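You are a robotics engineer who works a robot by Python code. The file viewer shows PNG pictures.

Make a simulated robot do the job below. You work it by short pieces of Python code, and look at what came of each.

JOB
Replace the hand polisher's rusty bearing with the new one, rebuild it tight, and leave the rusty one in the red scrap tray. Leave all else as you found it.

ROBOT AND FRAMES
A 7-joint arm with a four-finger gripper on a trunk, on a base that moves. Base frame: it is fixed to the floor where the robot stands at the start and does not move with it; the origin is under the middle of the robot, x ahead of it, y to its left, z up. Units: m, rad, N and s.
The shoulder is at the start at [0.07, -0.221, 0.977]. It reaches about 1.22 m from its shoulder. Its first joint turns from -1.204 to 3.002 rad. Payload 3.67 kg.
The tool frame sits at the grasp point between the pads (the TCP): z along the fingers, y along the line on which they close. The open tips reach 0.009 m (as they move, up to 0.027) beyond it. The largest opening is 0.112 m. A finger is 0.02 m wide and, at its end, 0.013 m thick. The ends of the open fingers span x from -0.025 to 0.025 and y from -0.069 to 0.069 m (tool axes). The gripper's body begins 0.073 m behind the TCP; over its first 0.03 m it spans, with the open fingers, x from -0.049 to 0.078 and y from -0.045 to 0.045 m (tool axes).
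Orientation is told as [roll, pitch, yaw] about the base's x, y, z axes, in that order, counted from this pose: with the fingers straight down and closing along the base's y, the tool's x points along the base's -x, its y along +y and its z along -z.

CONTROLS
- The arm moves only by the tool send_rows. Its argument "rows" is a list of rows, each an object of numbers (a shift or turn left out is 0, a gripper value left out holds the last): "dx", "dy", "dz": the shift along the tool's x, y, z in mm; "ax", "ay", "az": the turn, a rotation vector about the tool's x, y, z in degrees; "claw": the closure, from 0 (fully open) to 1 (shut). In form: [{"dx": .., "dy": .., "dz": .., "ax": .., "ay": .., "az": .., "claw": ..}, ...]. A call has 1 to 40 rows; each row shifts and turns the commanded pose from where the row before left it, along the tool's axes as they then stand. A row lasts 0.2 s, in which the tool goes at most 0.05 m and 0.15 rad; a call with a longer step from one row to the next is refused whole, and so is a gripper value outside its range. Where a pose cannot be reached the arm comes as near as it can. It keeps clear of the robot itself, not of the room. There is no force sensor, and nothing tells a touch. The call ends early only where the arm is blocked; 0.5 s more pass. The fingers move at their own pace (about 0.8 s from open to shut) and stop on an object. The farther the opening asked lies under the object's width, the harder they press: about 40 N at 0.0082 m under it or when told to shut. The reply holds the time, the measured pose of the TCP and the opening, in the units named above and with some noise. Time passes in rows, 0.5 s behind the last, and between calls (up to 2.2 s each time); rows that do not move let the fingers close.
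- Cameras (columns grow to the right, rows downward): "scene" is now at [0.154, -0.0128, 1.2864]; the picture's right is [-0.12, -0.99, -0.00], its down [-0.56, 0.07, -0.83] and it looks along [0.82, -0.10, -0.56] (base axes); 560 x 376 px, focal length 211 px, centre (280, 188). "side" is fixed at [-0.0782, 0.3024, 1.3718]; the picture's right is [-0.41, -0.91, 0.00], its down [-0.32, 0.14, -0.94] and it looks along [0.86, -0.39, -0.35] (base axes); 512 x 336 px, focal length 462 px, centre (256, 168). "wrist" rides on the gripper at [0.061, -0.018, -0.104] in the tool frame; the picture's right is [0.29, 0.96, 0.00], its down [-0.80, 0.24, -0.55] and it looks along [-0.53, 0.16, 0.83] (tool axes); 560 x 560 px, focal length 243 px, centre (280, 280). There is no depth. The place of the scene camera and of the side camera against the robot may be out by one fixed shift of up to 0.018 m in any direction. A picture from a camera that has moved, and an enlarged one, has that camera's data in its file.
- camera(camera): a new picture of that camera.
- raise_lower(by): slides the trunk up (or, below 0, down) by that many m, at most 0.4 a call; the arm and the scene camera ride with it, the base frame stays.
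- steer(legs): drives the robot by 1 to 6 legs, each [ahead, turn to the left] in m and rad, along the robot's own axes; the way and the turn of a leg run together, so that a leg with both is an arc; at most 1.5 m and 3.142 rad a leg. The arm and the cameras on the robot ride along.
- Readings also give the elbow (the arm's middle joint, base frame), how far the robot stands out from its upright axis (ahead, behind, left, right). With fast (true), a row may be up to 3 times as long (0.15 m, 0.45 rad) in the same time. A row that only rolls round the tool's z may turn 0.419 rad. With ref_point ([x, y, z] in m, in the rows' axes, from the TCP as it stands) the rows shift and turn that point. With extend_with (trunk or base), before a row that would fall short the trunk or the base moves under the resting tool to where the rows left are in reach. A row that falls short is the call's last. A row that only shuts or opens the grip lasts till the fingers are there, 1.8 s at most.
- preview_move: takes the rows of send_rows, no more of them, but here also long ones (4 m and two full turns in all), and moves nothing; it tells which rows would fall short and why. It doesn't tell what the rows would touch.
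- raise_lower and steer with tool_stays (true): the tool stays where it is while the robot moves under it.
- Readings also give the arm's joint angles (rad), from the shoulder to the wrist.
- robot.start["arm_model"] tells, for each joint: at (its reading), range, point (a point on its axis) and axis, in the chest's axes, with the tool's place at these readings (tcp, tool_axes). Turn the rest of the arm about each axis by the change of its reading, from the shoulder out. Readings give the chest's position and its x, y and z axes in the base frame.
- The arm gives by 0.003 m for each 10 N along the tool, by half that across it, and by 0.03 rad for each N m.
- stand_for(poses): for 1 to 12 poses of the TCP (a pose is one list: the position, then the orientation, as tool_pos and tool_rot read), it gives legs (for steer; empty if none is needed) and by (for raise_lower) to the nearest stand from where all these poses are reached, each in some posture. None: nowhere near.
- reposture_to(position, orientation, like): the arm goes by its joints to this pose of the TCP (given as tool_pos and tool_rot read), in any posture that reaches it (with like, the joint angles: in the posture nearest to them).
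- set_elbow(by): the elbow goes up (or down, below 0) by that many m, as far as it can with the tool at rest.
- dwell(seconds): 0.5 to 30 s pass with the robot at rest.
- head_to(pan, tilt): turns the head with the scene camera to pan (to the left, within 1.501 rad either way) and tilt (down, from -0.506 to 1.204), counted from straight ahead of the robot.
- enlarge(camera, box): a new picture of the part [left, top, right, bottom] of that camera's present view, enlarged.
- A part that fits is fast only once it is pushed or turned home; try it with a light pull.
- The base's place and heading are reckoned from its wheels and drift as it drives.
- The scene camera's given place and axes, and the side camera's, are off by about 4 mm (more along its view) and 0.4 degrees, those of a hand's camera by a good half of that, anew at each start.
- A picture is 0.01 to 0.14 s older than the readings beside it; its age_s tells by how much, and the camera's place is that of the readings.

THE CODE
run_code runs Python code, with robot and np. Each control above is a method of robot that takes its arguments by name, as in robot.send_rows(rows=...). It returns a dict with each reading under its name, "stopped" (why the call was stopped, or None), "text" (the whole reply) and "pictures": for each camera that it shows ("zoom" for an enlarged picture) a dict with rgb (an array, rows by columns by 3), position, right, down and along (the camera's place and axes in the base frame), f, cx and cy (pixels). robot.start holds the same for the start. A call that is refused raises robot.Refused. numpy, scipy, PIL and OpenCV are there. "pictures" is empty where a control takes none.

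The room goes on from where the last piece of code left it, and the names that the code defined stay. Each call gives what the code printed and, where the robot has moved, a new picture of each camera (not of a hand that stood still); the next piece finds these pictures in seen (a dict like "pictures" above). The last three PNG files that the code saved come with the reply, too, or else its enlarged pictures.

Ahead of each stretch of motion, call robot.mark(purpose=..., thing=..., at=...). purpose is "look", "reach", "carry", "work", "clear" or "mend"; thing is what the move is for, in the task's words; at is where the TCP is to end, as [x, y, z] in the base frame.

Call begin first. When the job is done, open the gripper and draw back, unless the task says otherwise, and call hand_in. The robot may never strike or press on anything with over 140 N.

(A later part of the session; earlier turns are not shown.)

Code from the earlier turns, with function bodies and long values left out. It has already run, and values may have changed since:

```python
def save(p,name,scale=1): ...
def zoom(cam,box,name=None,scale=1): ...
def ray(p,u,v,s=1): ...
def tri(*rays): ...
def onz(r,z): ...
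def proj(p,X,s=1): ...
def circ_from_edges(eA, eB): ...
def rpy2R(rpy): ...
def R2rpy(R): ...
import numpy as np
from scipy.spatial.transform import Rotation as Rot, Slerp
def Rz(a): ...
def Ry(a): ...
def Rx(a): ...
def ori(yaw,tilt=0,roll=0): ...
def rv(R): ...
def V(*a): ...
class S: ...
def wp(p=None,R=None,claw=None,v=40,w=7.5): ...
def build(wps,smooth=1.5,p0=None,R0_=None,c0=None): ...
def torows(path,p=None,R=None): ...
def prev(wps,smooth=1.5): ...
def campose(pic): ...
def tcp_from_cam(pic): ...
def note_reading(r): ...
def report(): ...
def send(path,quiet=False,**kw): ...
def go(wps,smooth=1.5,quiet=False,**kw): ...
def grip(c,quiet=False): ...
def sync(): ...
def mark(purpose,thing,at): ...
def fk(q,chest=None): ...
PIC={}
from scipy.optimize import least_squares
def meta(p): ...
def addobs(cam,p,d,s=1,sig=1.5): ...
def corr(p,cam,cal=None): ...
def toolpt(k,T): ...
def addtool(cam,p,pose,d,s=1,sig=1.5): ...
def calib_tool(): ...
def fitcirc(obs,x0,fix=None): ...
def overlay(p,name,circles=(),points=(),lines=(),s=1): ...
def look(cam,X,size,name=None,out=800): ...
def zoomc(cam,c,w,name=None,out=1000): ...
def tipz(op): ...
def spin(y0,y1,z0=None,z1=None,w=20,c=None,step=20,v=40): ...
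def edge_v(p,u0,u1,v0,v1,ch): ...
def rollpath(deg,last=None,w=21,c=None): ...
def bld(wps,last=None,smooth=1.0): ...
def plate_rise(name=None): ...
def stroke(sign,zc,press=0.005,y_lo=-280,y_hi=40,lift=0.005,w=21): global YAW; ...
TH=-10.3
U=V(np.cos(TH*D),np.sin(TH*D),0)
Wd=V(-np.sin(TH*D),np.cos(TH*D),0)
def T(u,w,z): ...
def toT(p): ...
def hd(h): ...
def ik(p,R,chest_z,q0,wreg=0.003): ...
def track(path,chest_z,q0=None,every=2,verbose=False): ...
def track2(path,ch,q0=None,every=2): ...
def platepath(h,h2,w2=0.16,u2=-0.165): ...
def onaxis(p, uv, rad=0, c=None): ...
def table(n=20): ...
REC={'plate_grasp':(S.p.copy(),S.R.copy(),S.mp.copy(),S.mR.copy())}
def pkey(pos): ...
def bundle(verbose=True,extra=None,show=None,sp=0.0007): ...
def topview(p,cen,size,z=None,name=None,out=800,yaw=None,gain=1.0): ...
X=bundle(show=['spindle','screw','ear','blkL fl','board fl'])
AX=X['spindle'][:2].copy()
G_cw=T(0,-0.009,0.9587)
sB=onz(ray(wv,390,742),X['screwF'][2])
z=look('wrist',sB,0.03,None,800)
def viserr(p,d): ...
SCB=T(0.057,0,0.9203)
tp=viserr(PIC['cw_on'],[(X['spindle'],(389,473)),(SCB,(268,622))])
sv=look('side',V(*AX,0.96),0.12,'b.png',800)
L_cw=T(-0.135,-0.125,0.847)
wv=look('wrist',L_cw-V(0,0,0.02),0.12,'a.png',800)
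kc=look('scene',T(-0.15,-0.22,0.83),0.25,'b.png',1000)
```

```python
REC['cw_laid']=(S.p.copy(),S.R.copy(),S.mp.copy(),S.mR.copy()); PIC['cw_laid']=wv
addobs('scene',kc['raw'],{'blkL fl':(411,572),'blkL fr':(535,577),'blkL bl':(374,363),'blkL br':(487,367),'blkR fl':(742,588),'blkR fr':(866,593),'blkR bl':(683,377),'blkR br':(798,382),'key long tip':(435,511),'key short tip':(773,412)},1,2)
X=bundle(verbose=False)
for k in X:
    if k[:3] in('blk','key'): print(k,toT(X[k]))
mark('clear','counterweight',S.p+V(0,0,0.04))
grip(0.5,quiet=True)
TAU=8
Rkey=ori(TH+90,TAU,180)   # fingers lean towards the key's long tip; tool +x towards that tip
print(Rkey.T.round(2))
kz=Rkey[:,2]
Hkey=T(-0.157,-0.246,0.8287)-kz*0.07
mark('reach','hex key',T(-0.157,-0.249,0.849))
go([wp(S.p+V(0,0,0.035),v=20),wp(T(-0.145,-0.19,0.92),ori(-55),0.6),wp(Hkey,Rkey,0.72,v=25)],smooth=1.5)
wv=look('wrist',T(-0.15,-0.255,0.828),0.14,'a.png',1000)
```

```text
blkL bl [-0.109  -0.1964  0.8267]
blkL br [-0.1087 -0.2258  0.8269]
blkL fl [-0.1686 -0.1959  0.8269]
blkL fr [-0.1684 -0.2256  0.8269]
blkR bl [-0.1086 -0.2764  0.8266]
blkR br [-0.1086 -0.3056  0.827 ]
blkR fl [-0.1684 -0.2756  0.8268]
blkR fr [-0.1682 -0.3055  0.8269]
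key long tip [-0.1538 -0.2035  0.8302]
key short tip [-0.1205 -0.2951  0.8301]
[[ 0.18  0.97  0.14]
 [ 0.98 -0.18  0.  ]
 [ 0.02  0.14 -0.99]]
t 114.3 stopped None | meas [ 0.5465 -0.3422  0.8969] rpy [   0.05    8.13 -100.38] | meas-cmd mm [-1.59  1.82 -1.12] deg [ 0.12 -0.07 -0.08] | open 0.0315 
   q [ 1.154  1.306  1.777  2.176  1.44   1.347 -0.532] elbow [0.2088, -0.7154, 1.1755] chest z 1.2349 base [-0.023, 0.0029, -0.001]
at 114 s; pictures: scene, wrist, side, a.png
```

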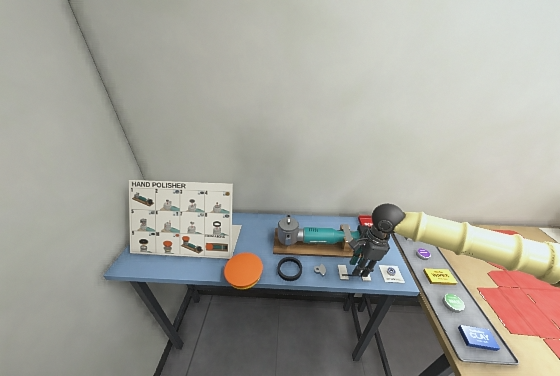

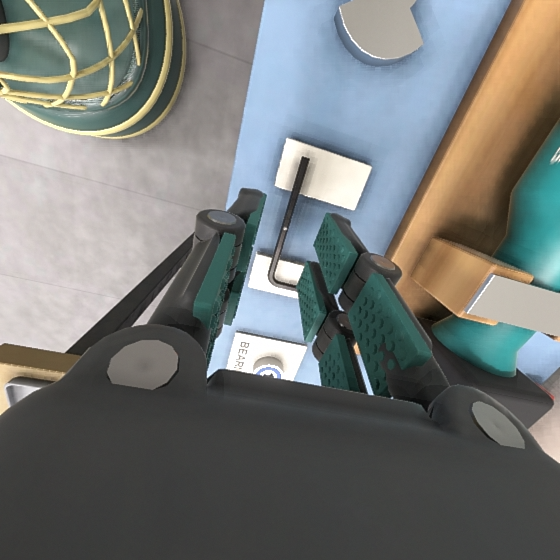

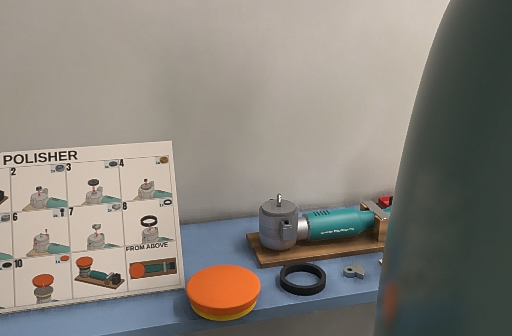

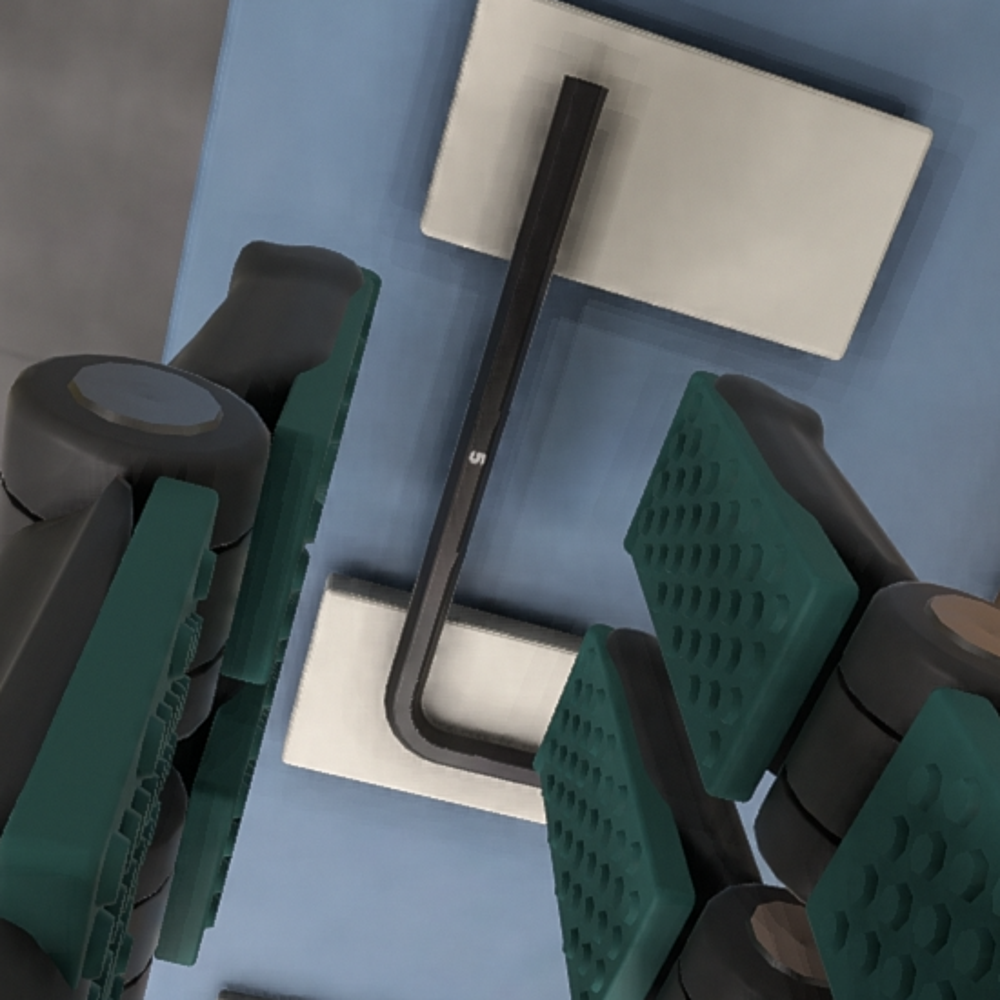

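```python
def fixview(p,d,verbose=True,rot=False):
    "shift the wrist picture's camera so that known points fit; returns corrected picture and true TCP"
    def mk(x):
        q=dict(p); q['position']=p['position']+x[:3]
        return q
    def f(x): 
        q=mk(x); return np.concatenate([(proj(q,P_)-np.array(uv))/2.0 for P_,uv in d]+[x/0.0015])
    s=least_squares(f,np.zeros(3),x_scale=0.001)
    tp=S.mp+s.x
    if verbose: print('shift',np.round(s.x*1000,2),'res px',np.round(s.fun[:-3]*2,1),'true-cmd',np.round((tp-S.p)*1000,2))
    return mk(s.x),tp
pk={'blkL fr':(421,233),'blkL br':(840,360),'blkL bl':(933,131),'blkR fl':(327,588),'blkR fr':(283,763)}
q,tp=fixview(wv,[(X[k],v) for k,v in pk.items()])
zk=0.8268+0.0025
for n,uv in (('tip',(586,84)),('axis',(436,597)),('short',(535,765)),('outer',(535,786))): print(n,toT(onz(ray(q,*uv),zk)))
addobs('wrist',wv['raw'],pk,1,2)
```

```text
shift [ 1.53 -1.53  0.7 ] res px [-0.4 -1.8  1.4  2.2  0.5  2.5  0.1 -2.6 -1.4  0. ] true-cmd [-0.05  0.29 -0.42]
tip [-0.1537 -0.2037  0.8293]
axis [-0.153  -0.2723  0.8293]
short [-0.1307 -0.2945  0.8293]
outer [-0.1296 -0.298   0.8293]
at 114 s; pictures: none, as the robot has not moved
```

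```python
G_key=T(-0.1534,-0.247,0.8253)-kz*0.0249
mark('reach','hex key',G_key)
go([wp(G_key-kz*0.012,Rkey,0.85,v=14),wp(G_key,v=5)],smooth=1)
grip(1.0)
REC['key_grasp']=(S.p.copy(),S.R.copy(),S.mp.copy(),S.mR.copy())
PIC['key_grasp']=look('wrist',T(-0.153,-0.225,0.828),0.08,'a.png',800)
kc=look('scene',T(-0.15,-0.25,0.835),0.14,'b.png',800)
```

```text
t 116.0 stopped None | meas [ 0.5504 -0.3401  0.8503] rpy [  -0.06    8.19 -100.41] | meas-cmd mm [-2.17 -0.67  0.36] deg [ 0.2   0.02 -0.1 ] | open 0.0167 
   q [ 1.08   1.276  1.763  2.138  1.377  1.292 -0.536] elbow [0.2155, -0.7099, 1.1548] chest z 1.2373 base [-0.023, 0.0029, -0.001]
t 116.5 stopped None | meas [ 0.5511 -0.339   0.8505] rpy [  -0.08    8.38 -100.36] | meas-cmd mm [-1.5   0.41  0.5 ] deg [ 0.39  0.01 -0.05] | open 0.0061 
   q [ 1.08   1.274  1.763  2.136  1.377  1.288 -0.538] elbow [0.2155, -0.7099, 1.1548] chest z 1.2372 base [-0.023, 0.0029, -0.001]
at 117 s; pictures: scene, wrist, side, a.png, b.png
```

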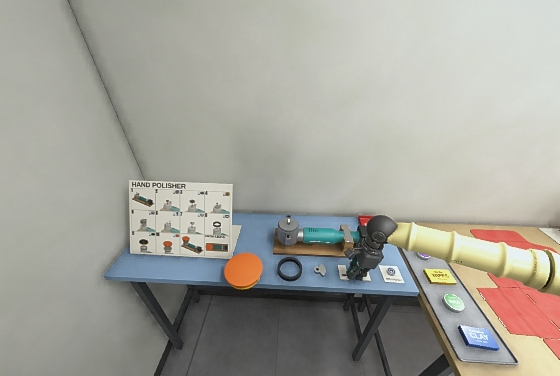

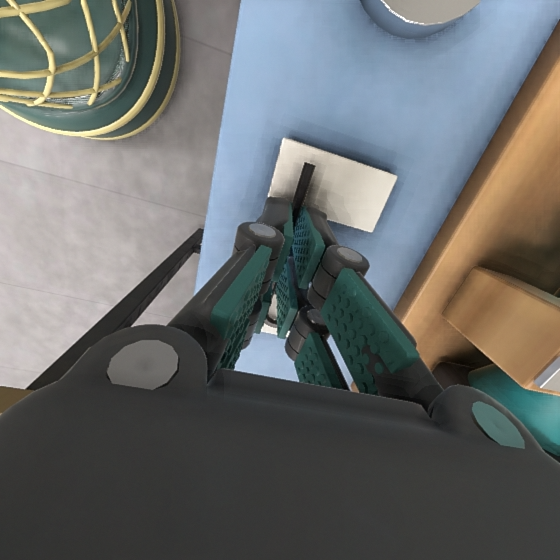

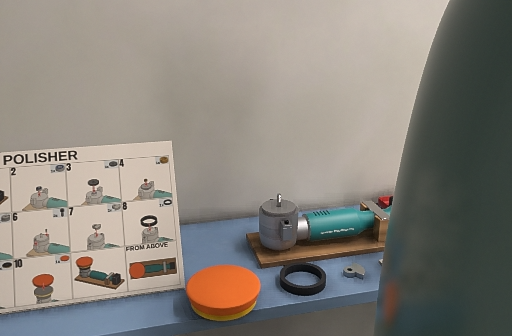

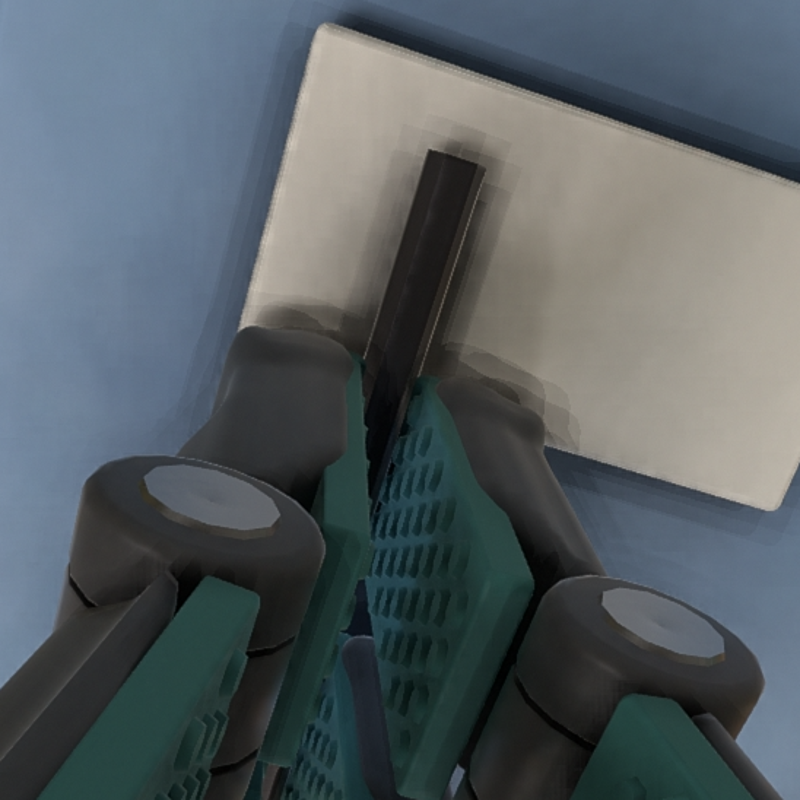

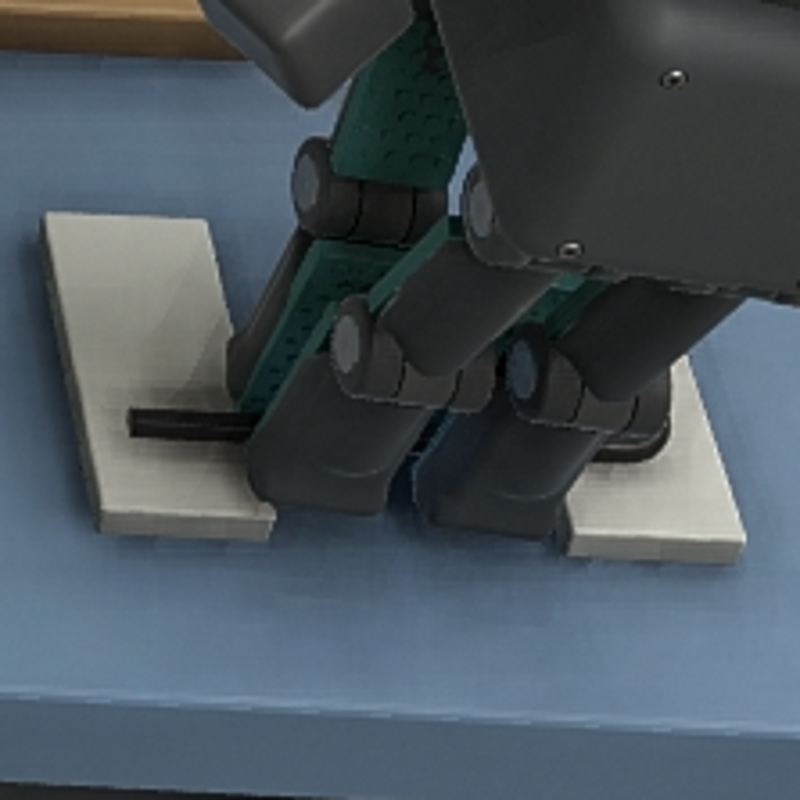

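```python
tipH=Rkey.T@(T(-0.1534,-0.2036,0.8293)-G_key); print(tipH)
SCF=X['screwF'].copy(); print(SCF,toT(SCF))
hk=TH+30
Rins=ori(hk,90-TAU,0)
Pins=SCF-Rins@tipH; print(Pins)
mark('carry','hex key to the front screw',Pins-V(0,0,0.0035))
Rm=Slerp([0,1],Rot.from_matrix(np.array([Rkey,Rins])))
w=[wp(G_key+V(0,0,0.015),v=8),wp(G_key+V(0,0,0.08),Rm(0.1).as_matrix(),v=25),wp(T(-0.12,-0.12,1.0),Rm(0.6).as_matrix()),wp(Pins+V(0,0,0.035),Rins,v=25),wp(Pins+V(0,0,0.006),v=10)]
n,t=prev(w); print(n,t)
qs,e,el=track2(build(w),V(-0.023,0.003,1.235)); print(e,qs[-1].round(2),el[:,2].min(),el[-1])
if t.startswith('every'):
    go(w,smooth=2)
    wv=look('wrist',SCF+V(0,0,0.004),0.05,'a.png',800)
    sv=look('side',SCF+V(0,0,0.03),0.14,'b.png',1000)
    cv=look('scene',SCF+V(0,0,0.04),0.14,'c.png',1000)
```

```text
[0.0435 0.     0.027 ]
[ 0.6929 -0.111   0.9202] [-0.0562 -0.0006  0.9202]
[ 0.6735 -0.1179  0.967 ]
26 every row is in reach
0.0036643579924946507 [ 1.21  1.01  1.41  2.29 -0.43  0.99 -1.41] 1.120428564420124 [ 0.3323 -0.6392  1.1204]
t 122.4 stopped None | meas [ 0.673  -0.1179  0.9738] rpy [  0.35 -81.74  19.4 ] | meas-cmd mm [-0.43  0.06  0.76] deg [-0.04  0.26  0.04] | open 0.0061 
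   q [ 1.213  1.002  1.403  2.295 -0.428  0.998 -1.41 ] elbow [0.336, -0.6425, 1.1219] chest z 1.2366 base [-0.023, 0.0029, -0.001]
at 122 s; pictures: scene, wrist, side, a.png, b.png, c.png
```

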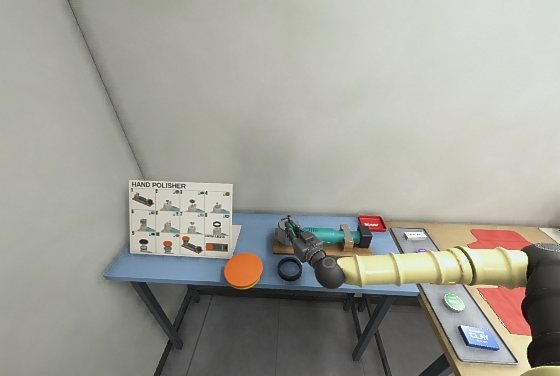

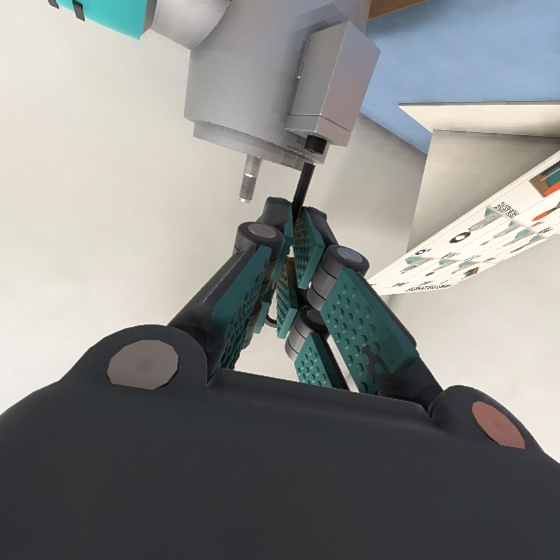

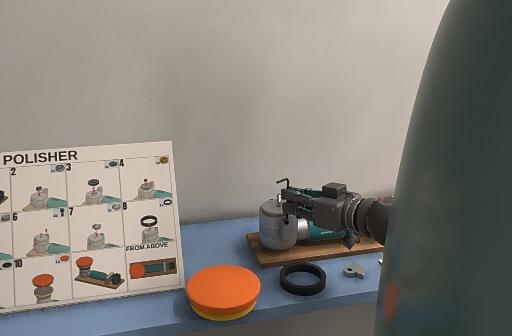

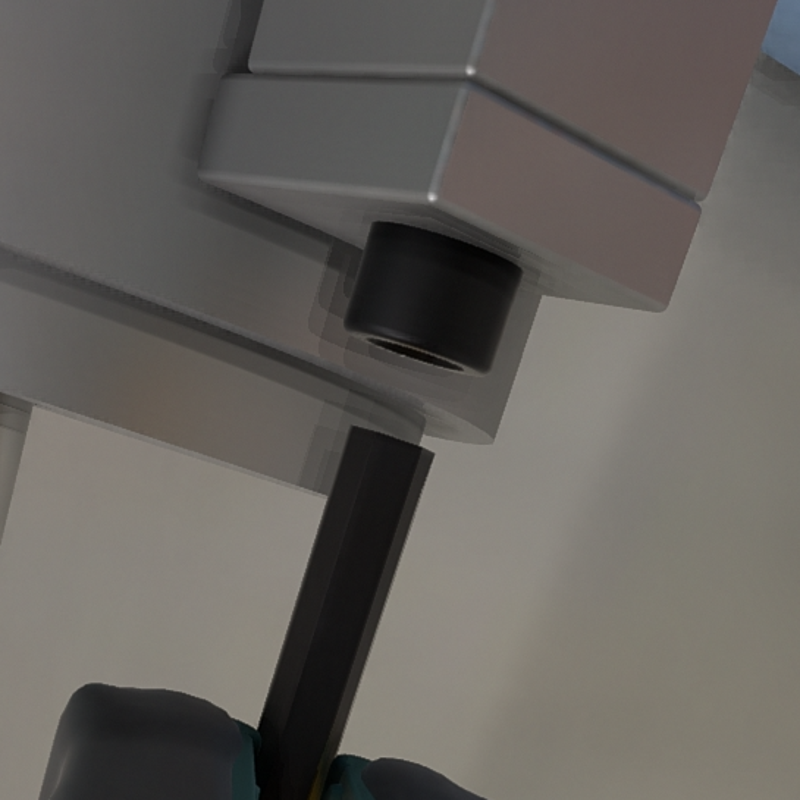

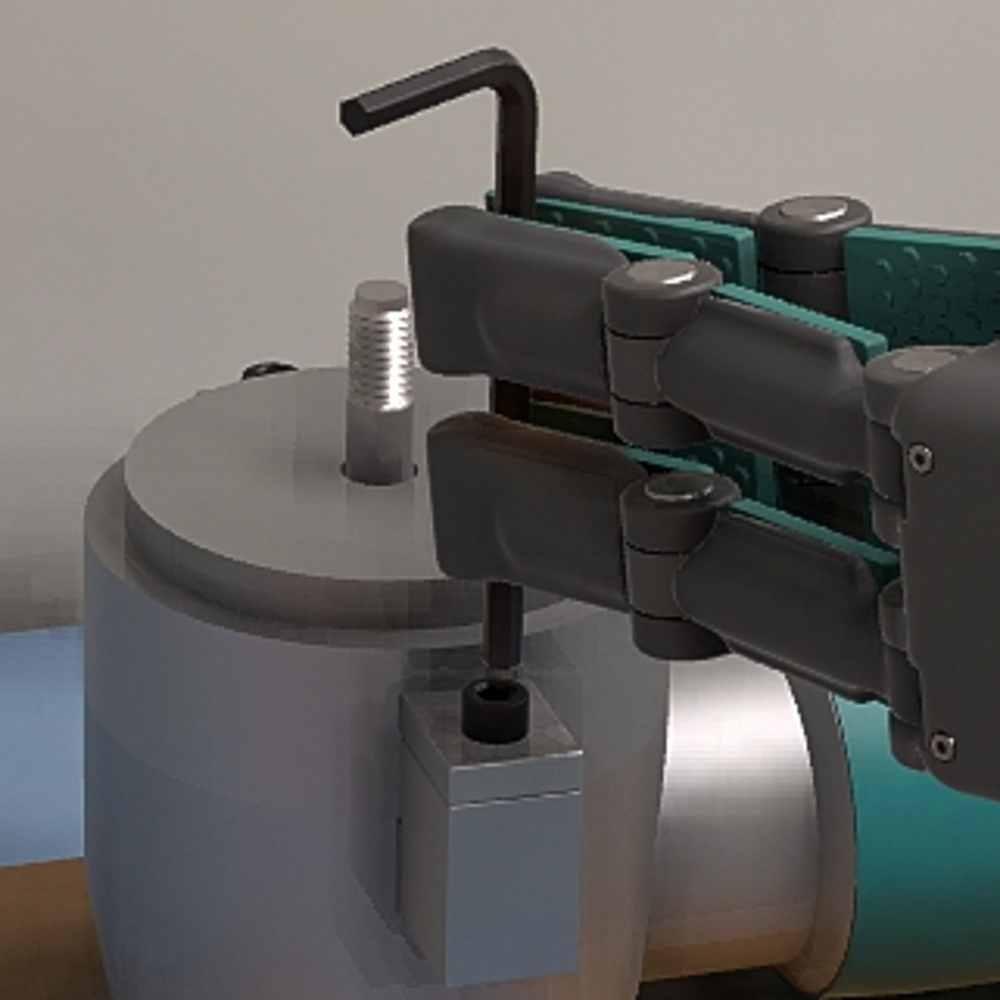

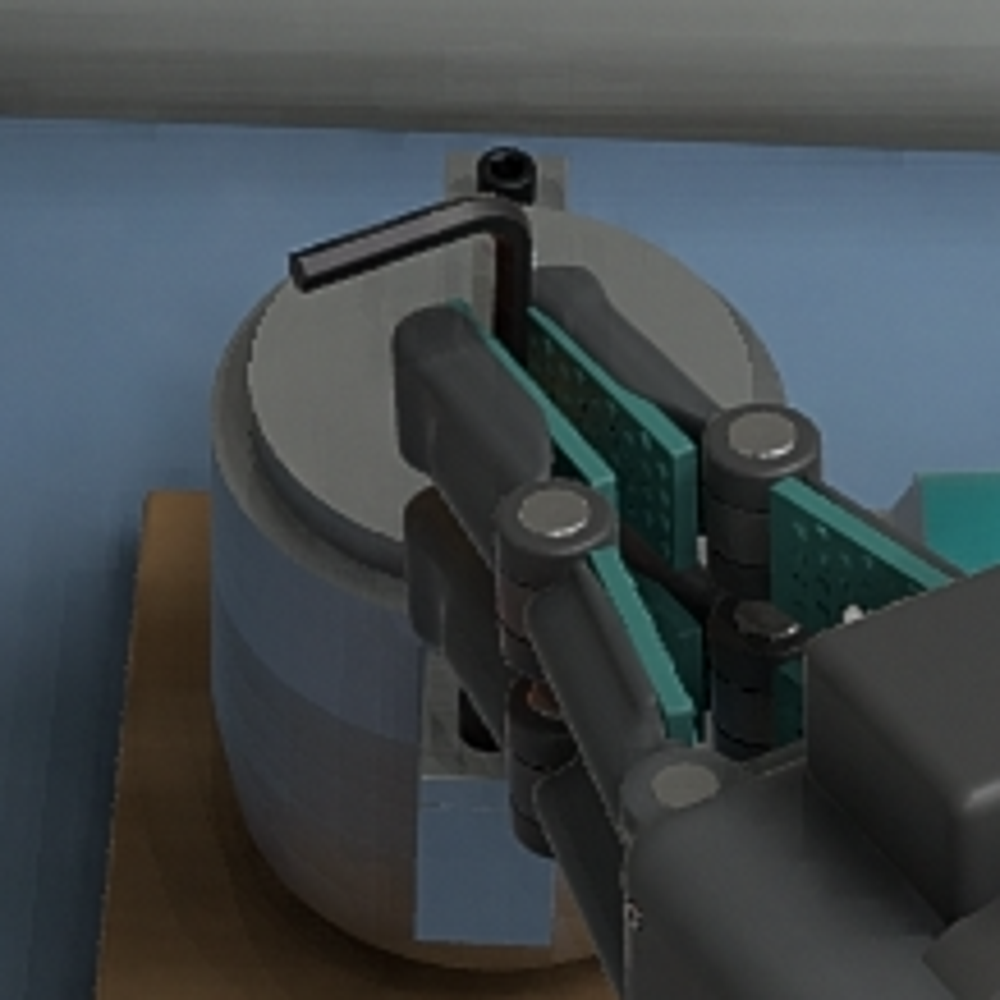

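```python
def relfit(views,Pref):
    "views: (pic, uv of reference point, uv of moving point); each camera is shifted so that the reference fits"
    rs=[]
    for p,a,b in views:
        o,d=ray(p,*a); foot=o+d*((Pref-o)@d); o2,d2=ray(p,*b); rs.append((o2+(Pref-foot),d2))
    Y,e=tri(*rs); print('offset mm',np.round((Y-Pref)*1000,2),'table',np.round([(Y-Pref)@U*1000,(Y-Pref)@Wd*1000],2),'res',np.round(np.array(e)*1000,2)); return Y
tip=relfit([(wv,(416,353),(392,440)),(sv,(496,692),(503,665))],SCF)
st_=tri(ray(sv,351,117),ray(cv,300,272)); print('short tip',st_, np.degrees(np.arctan2(*(st_[0]-tip)[1::-1])), np.linalg.norm((st_[0]-tip)[:2]))
print(proj(sv,tip),proj(sv,tip+V(0,0,0.078)),proj(cv,tip+V(0,0,0.08)),proj(wv,tip),proj(wv,tip+V(0,0,0.018)))
```

```text
offset mm [-1.27 -0.38  4.92] table [-1.18 -0.6 ] res [0.17 0.17]
short tip (array([ 0.6819, -0.0812,  1.0168]), [0.00018011726153311603, 0.00018011726153331975]) 107.958549008056 0.03165303410282064
[502.9482 663.6135] [514.5356 152.0586] [510.4404 267.3145] [400.0078 416.4643] [309.1618 707.7801]
at 122 s; pictures: none, as the robot has not moved
```

```python
d=SCF-tip
go([wp(S.p+V(d[0],d[1],d[2]+0.0012),v=2)],smooth=1)
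wv=look('wrist',SCF+V(0,0,0.002),0.03,'a.png',800)
sv=look('side',SCF+V(0,0,0.004),0.04,'b.png',800)
```

```text
t 123.2 stopped None | meas [ 0.6746 -0.1167  0.971 ] rpy [  1.47 -81.78  18.27] | meas-cmd mm [-0.18  0.82  1.72] deg [0.13 0.27 0.03] | open 0.0061 
   q [ 1.21   0.998  1.4    2.288 -0.435  0.998 -1.405] elbow [0.3385, -0.6402, 1.1198] chest z 1.2366 base [-0.023, 0.0029, -0.001]
at 123 s; pictures: scene, wrist, side, a.png, b.png
```

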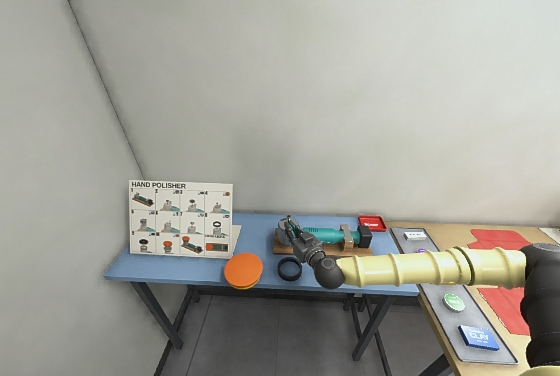

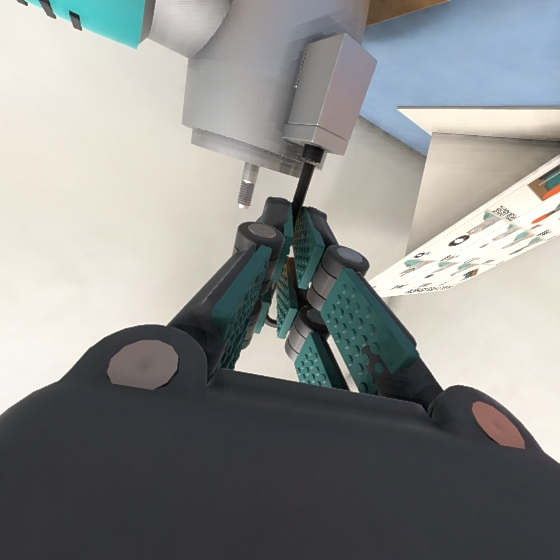

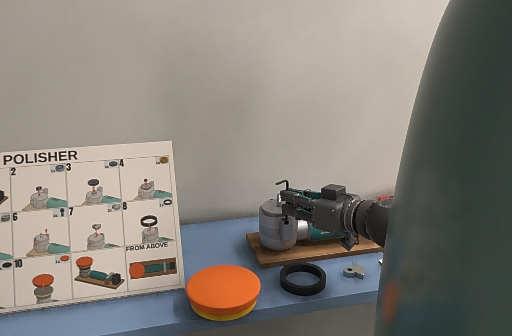

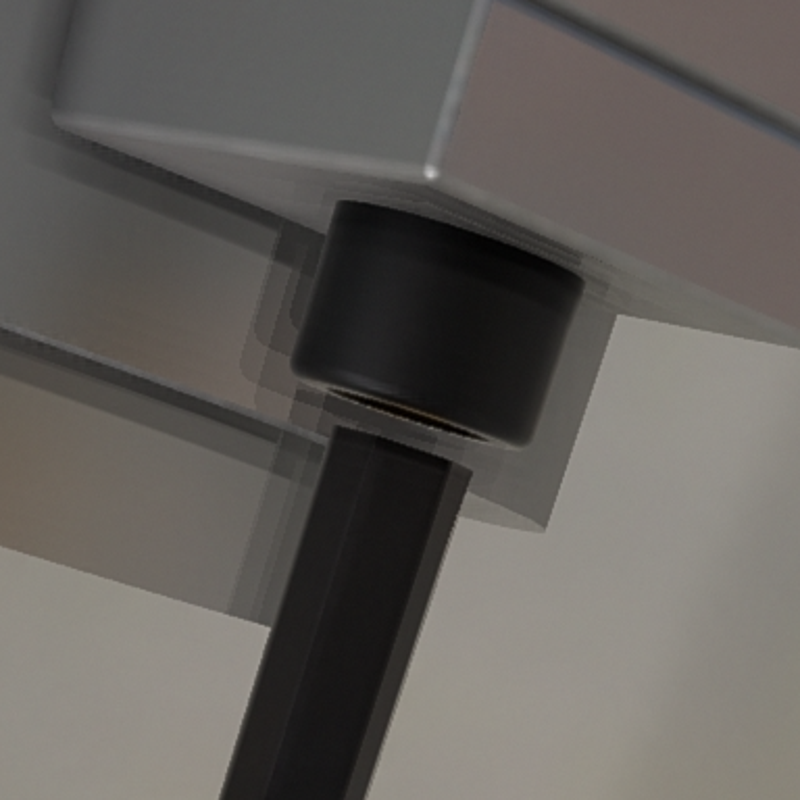

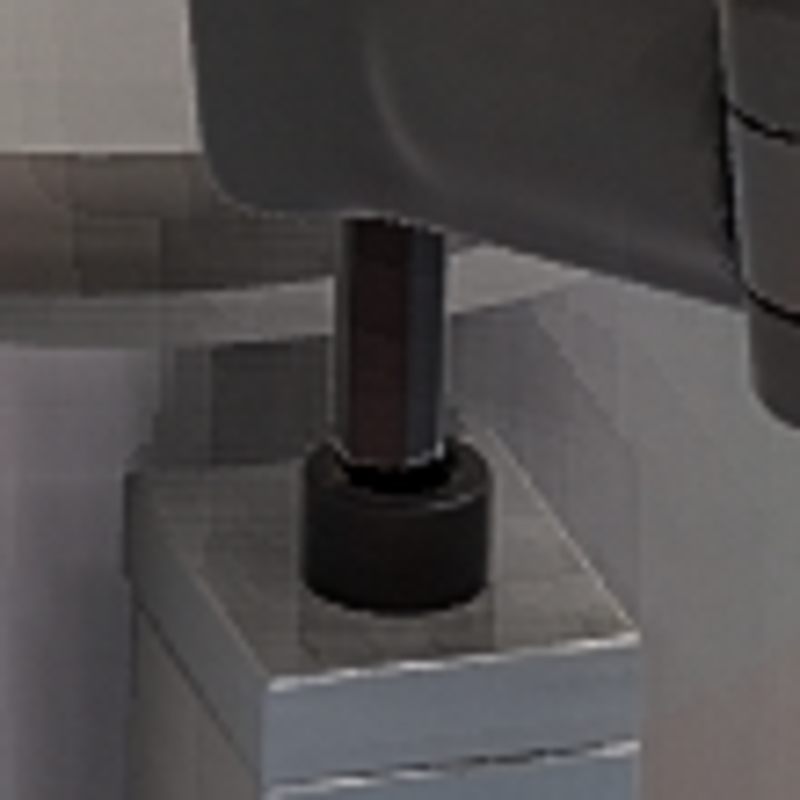

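```python
tip=relfit([(wv,(408,415),(404,450)),(sv,(398,471),(388,446))],SCF)
d=SCF-tip
mark('work','put the hex key into the front screw',S.p+V(0,0,-0.006))
P_mouth=S.p+d
go([wp(P_mouth+V(0,0,0.0006),v=1),wp(P_mouth-V(0,0,0.005),v=1.5)],smooth=1)
wv=look('wrist',SCF+V(0,0,0.002),0.04,'a.png',800)
sv=look('side',SCF+V(0,0,0.045),0.13,'b.png',800)
```

```text
offset mm [0.37 0.43 1.22] table [0.29 0.49] res [0.09 0.09]
t 124.8 stopped None | meas [ 0.6741 -0.1174  0.9663] rpy [ -0.05 -82.17  19.79] | meas-cmd mm [-0.26  0.62  3.22] deg [ 0.05 -0.16  0.04] | open 0.0061 
   q [ 1.201  0.995  1.396  2.281 -0.457  1.    -1.396] elbow [0.3375, -0.6397, 1.1143] chest z 1.2367 base [-0.023, 0.0029, -0.001]
at 125 s; pictures: scene, wrist, side, a.png, b.png
```

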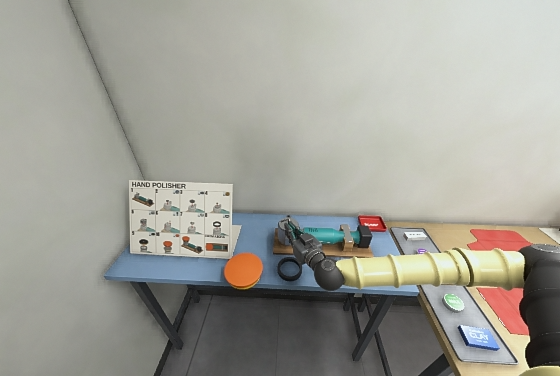

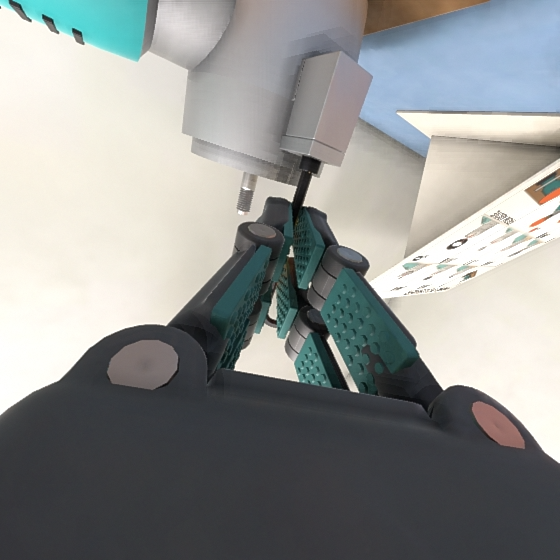

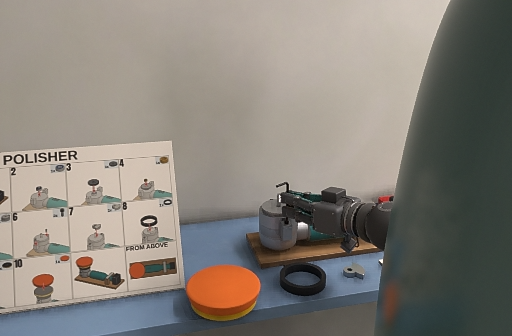

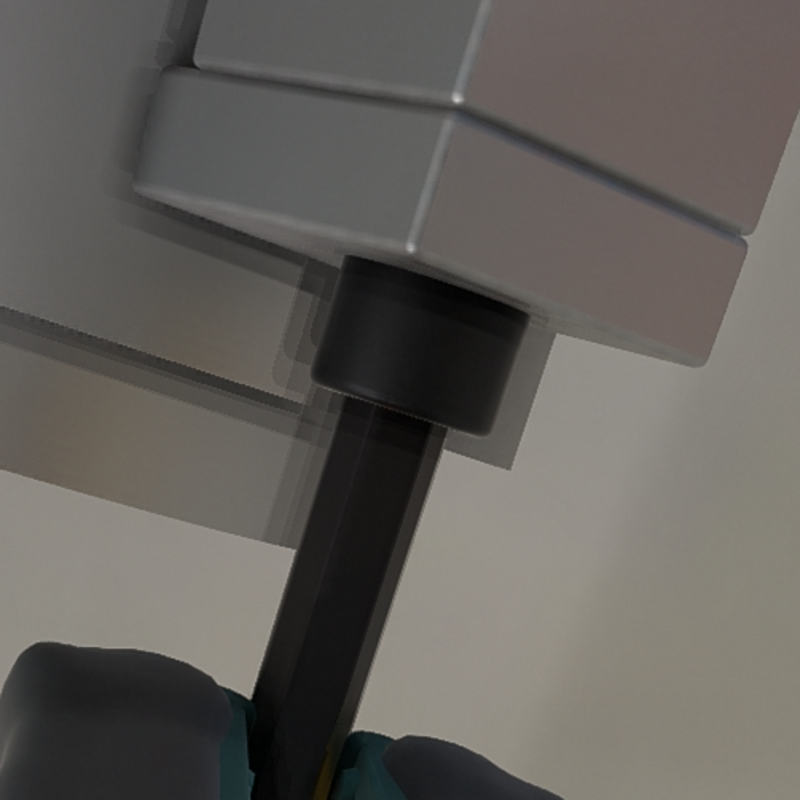

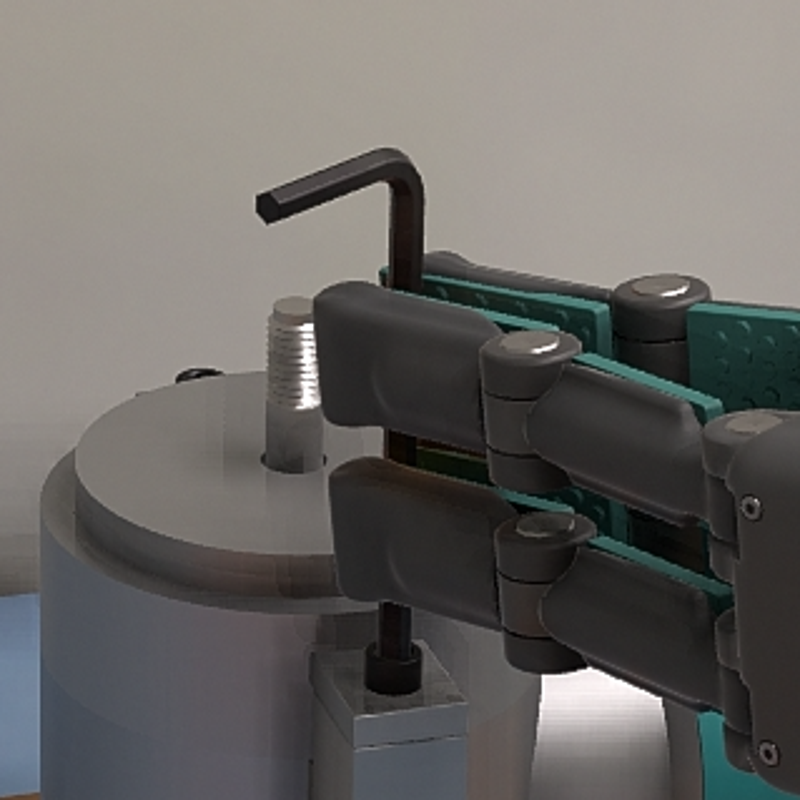

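```python
print('short tip z',onaxis(sv,(266,208),0,st_[0][:2]+(SCF-tip)[:2]*0+V(0.0013,0.0004)),'depth', 1.0168-0.00492-onaxis(sv,(266,208),0,st_[0][:2]+V(0.0013,0.0004))[0])
REC['key_ins']=(S.p.copy(),S.R.copy(),P_mouth.copy())
mark('clear','hex key standing in the front screw',S.p)
go([wp(S.p+V(0,0,0.001),claw=0.9,v=1)],smooth=0.5)
wv=look('wrist',SCF+V(0,0,0.002),0.04,'a.png',800)
sv=look('side',SCF+V(0,0,0.045),0.13,'b.png',800)
```

```text
short tip z (1.008, 0.0004) depth 0.0038799999999998835
t 125.7 stopped None | meas [ 0.6737 -0.117   0.9659] rpy [ -0.19 -82.2   19.92] | meas-cmd mm [-0.69  1.02  1.79] deg [ 0.05 -0.2   0.03] | open 0.0115 
   q [ 1.201  0.995  1.395  2.283 -0.459  1.004 -1.395] elbow [0.338, -0.6371, 1.1205] chest z 1.2366 base [-0.023, 0.0029, -0.001]
at 126 s; pictures: scene, wrist, side, a.png, b.png
```

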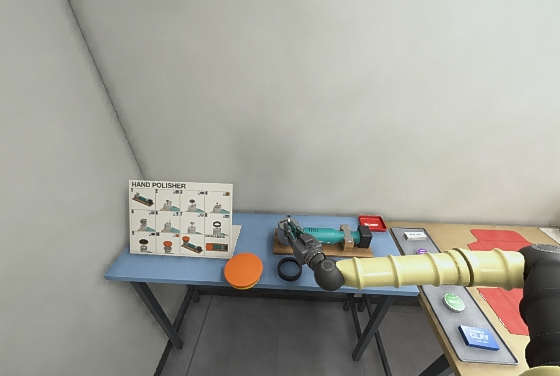

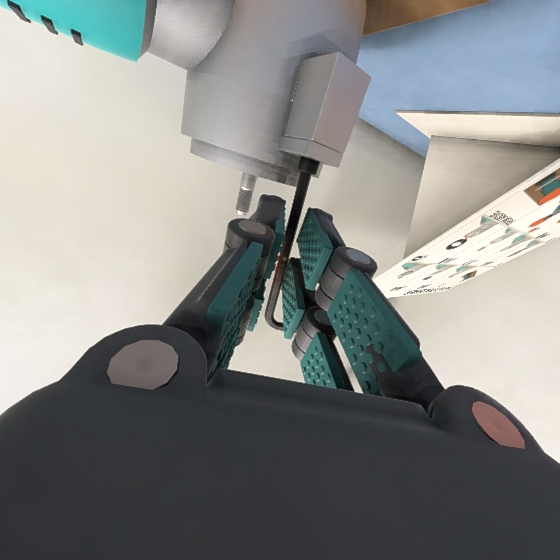

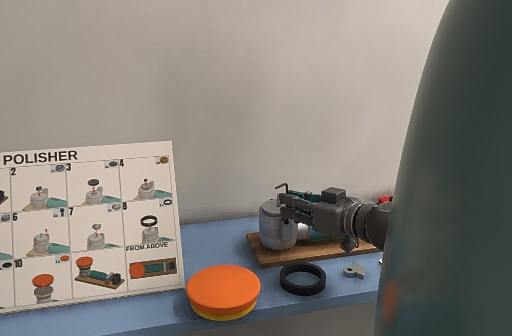

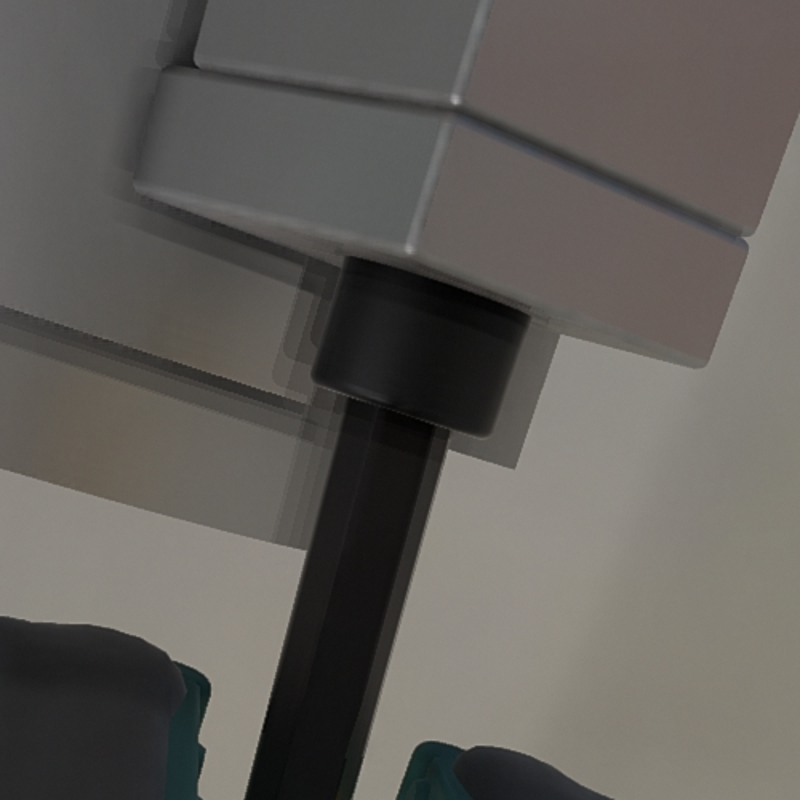

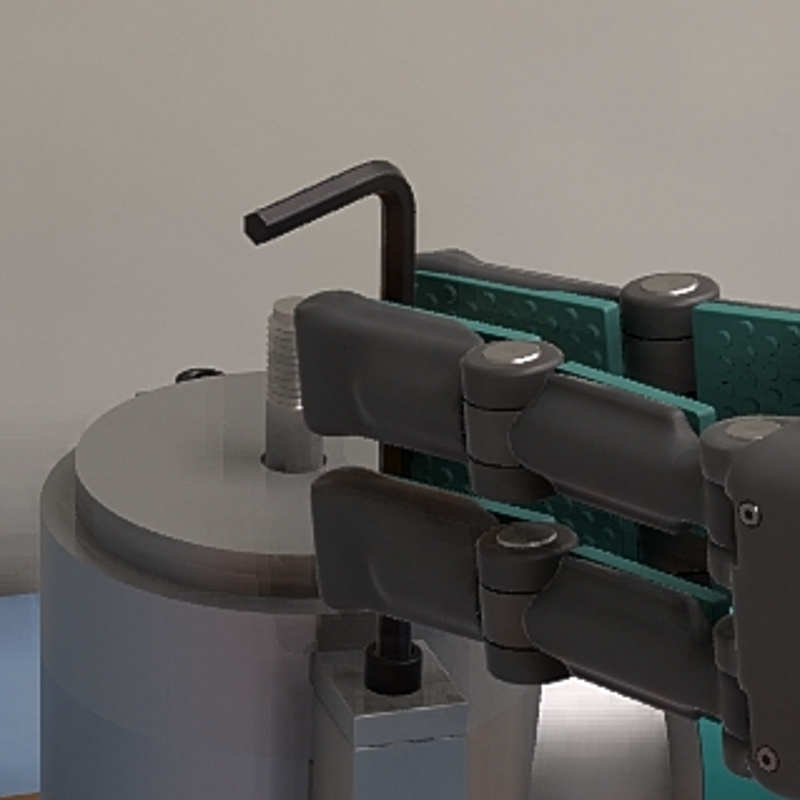

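```python
grip(0.84)
wv=look('wrist',SCF+V(0,0,0.04),0.11,'a.png',800)
sv=look('side',SCF+V(0,0,0.045),0.13,'b.png',800)
```

```text
t 126.3 stopped None | meas [ 0.6738 -0.117   0.9647] rpy [ -1.18 -82.21  20.97] | meas-cmd mm [-0.61  0.95  0.57] deg [-0.08 -0.26  0.11] | open 0.0176 
   q [ 1.201  0.993  1.395  2.281 -0.459  1.004 -1.395] elbow [0.338, -0.6371, 1.1205] chest z 1.2366 base [-0.023, 0.0029, -0.001]
at 126 s; pictures: scene, wrist, side, a.png, b.png
```

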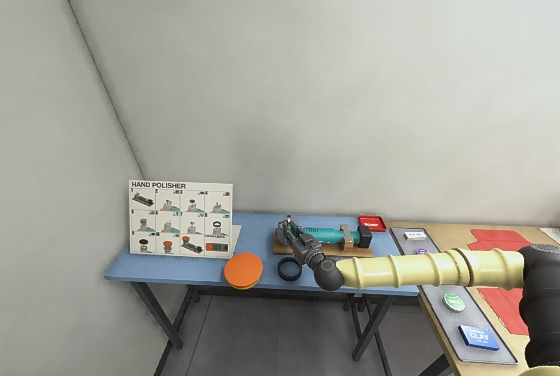

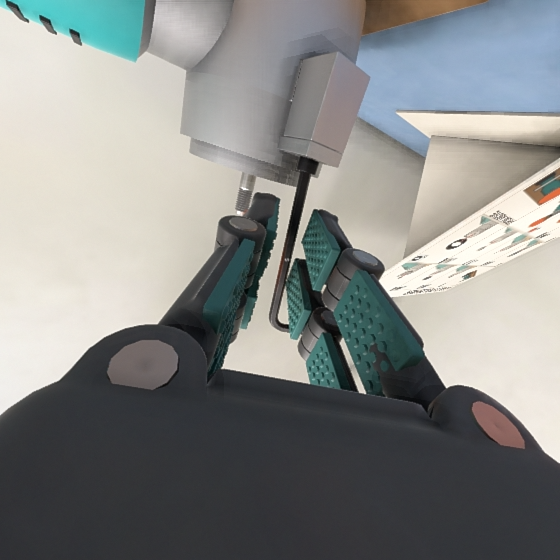

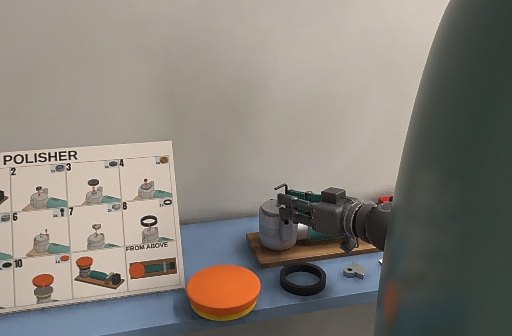

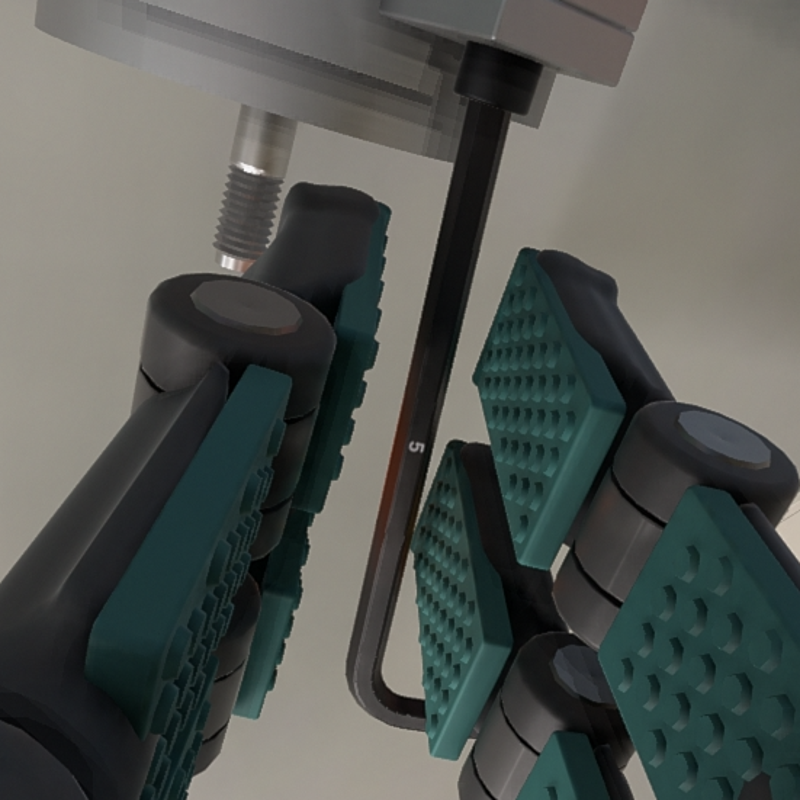

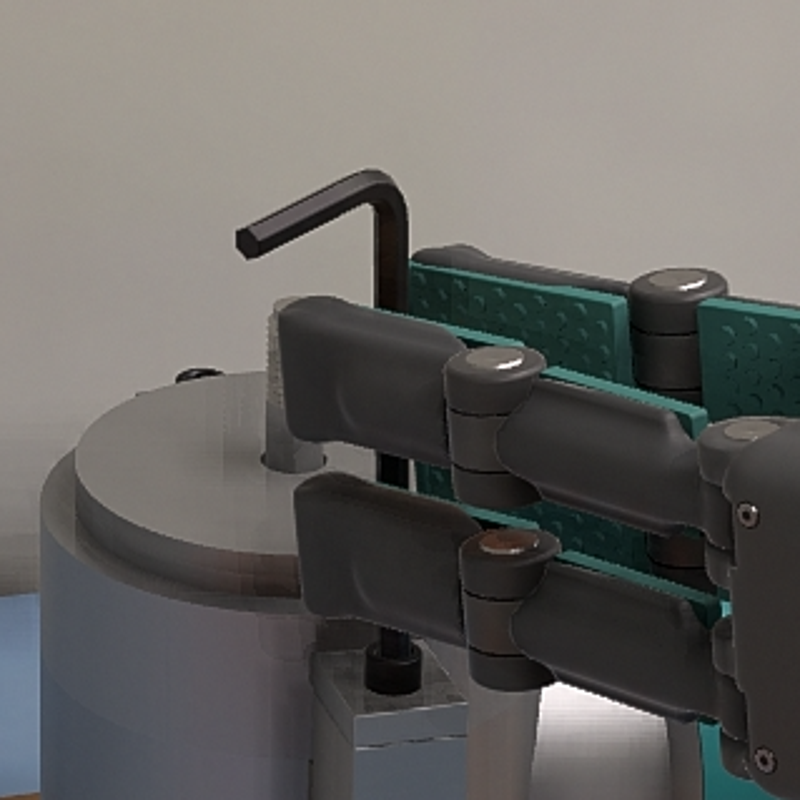

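```python
cv=look('scene',SCF+V(0,0,0.075),0.09,'a.png',800)
sv2=look('side',SCF+V(0,0,0.075),0.09,'b.png',800)
print(S.last['time_s'])
```

```text
126.3
at 126 s; pictures: a.png, b.png
```

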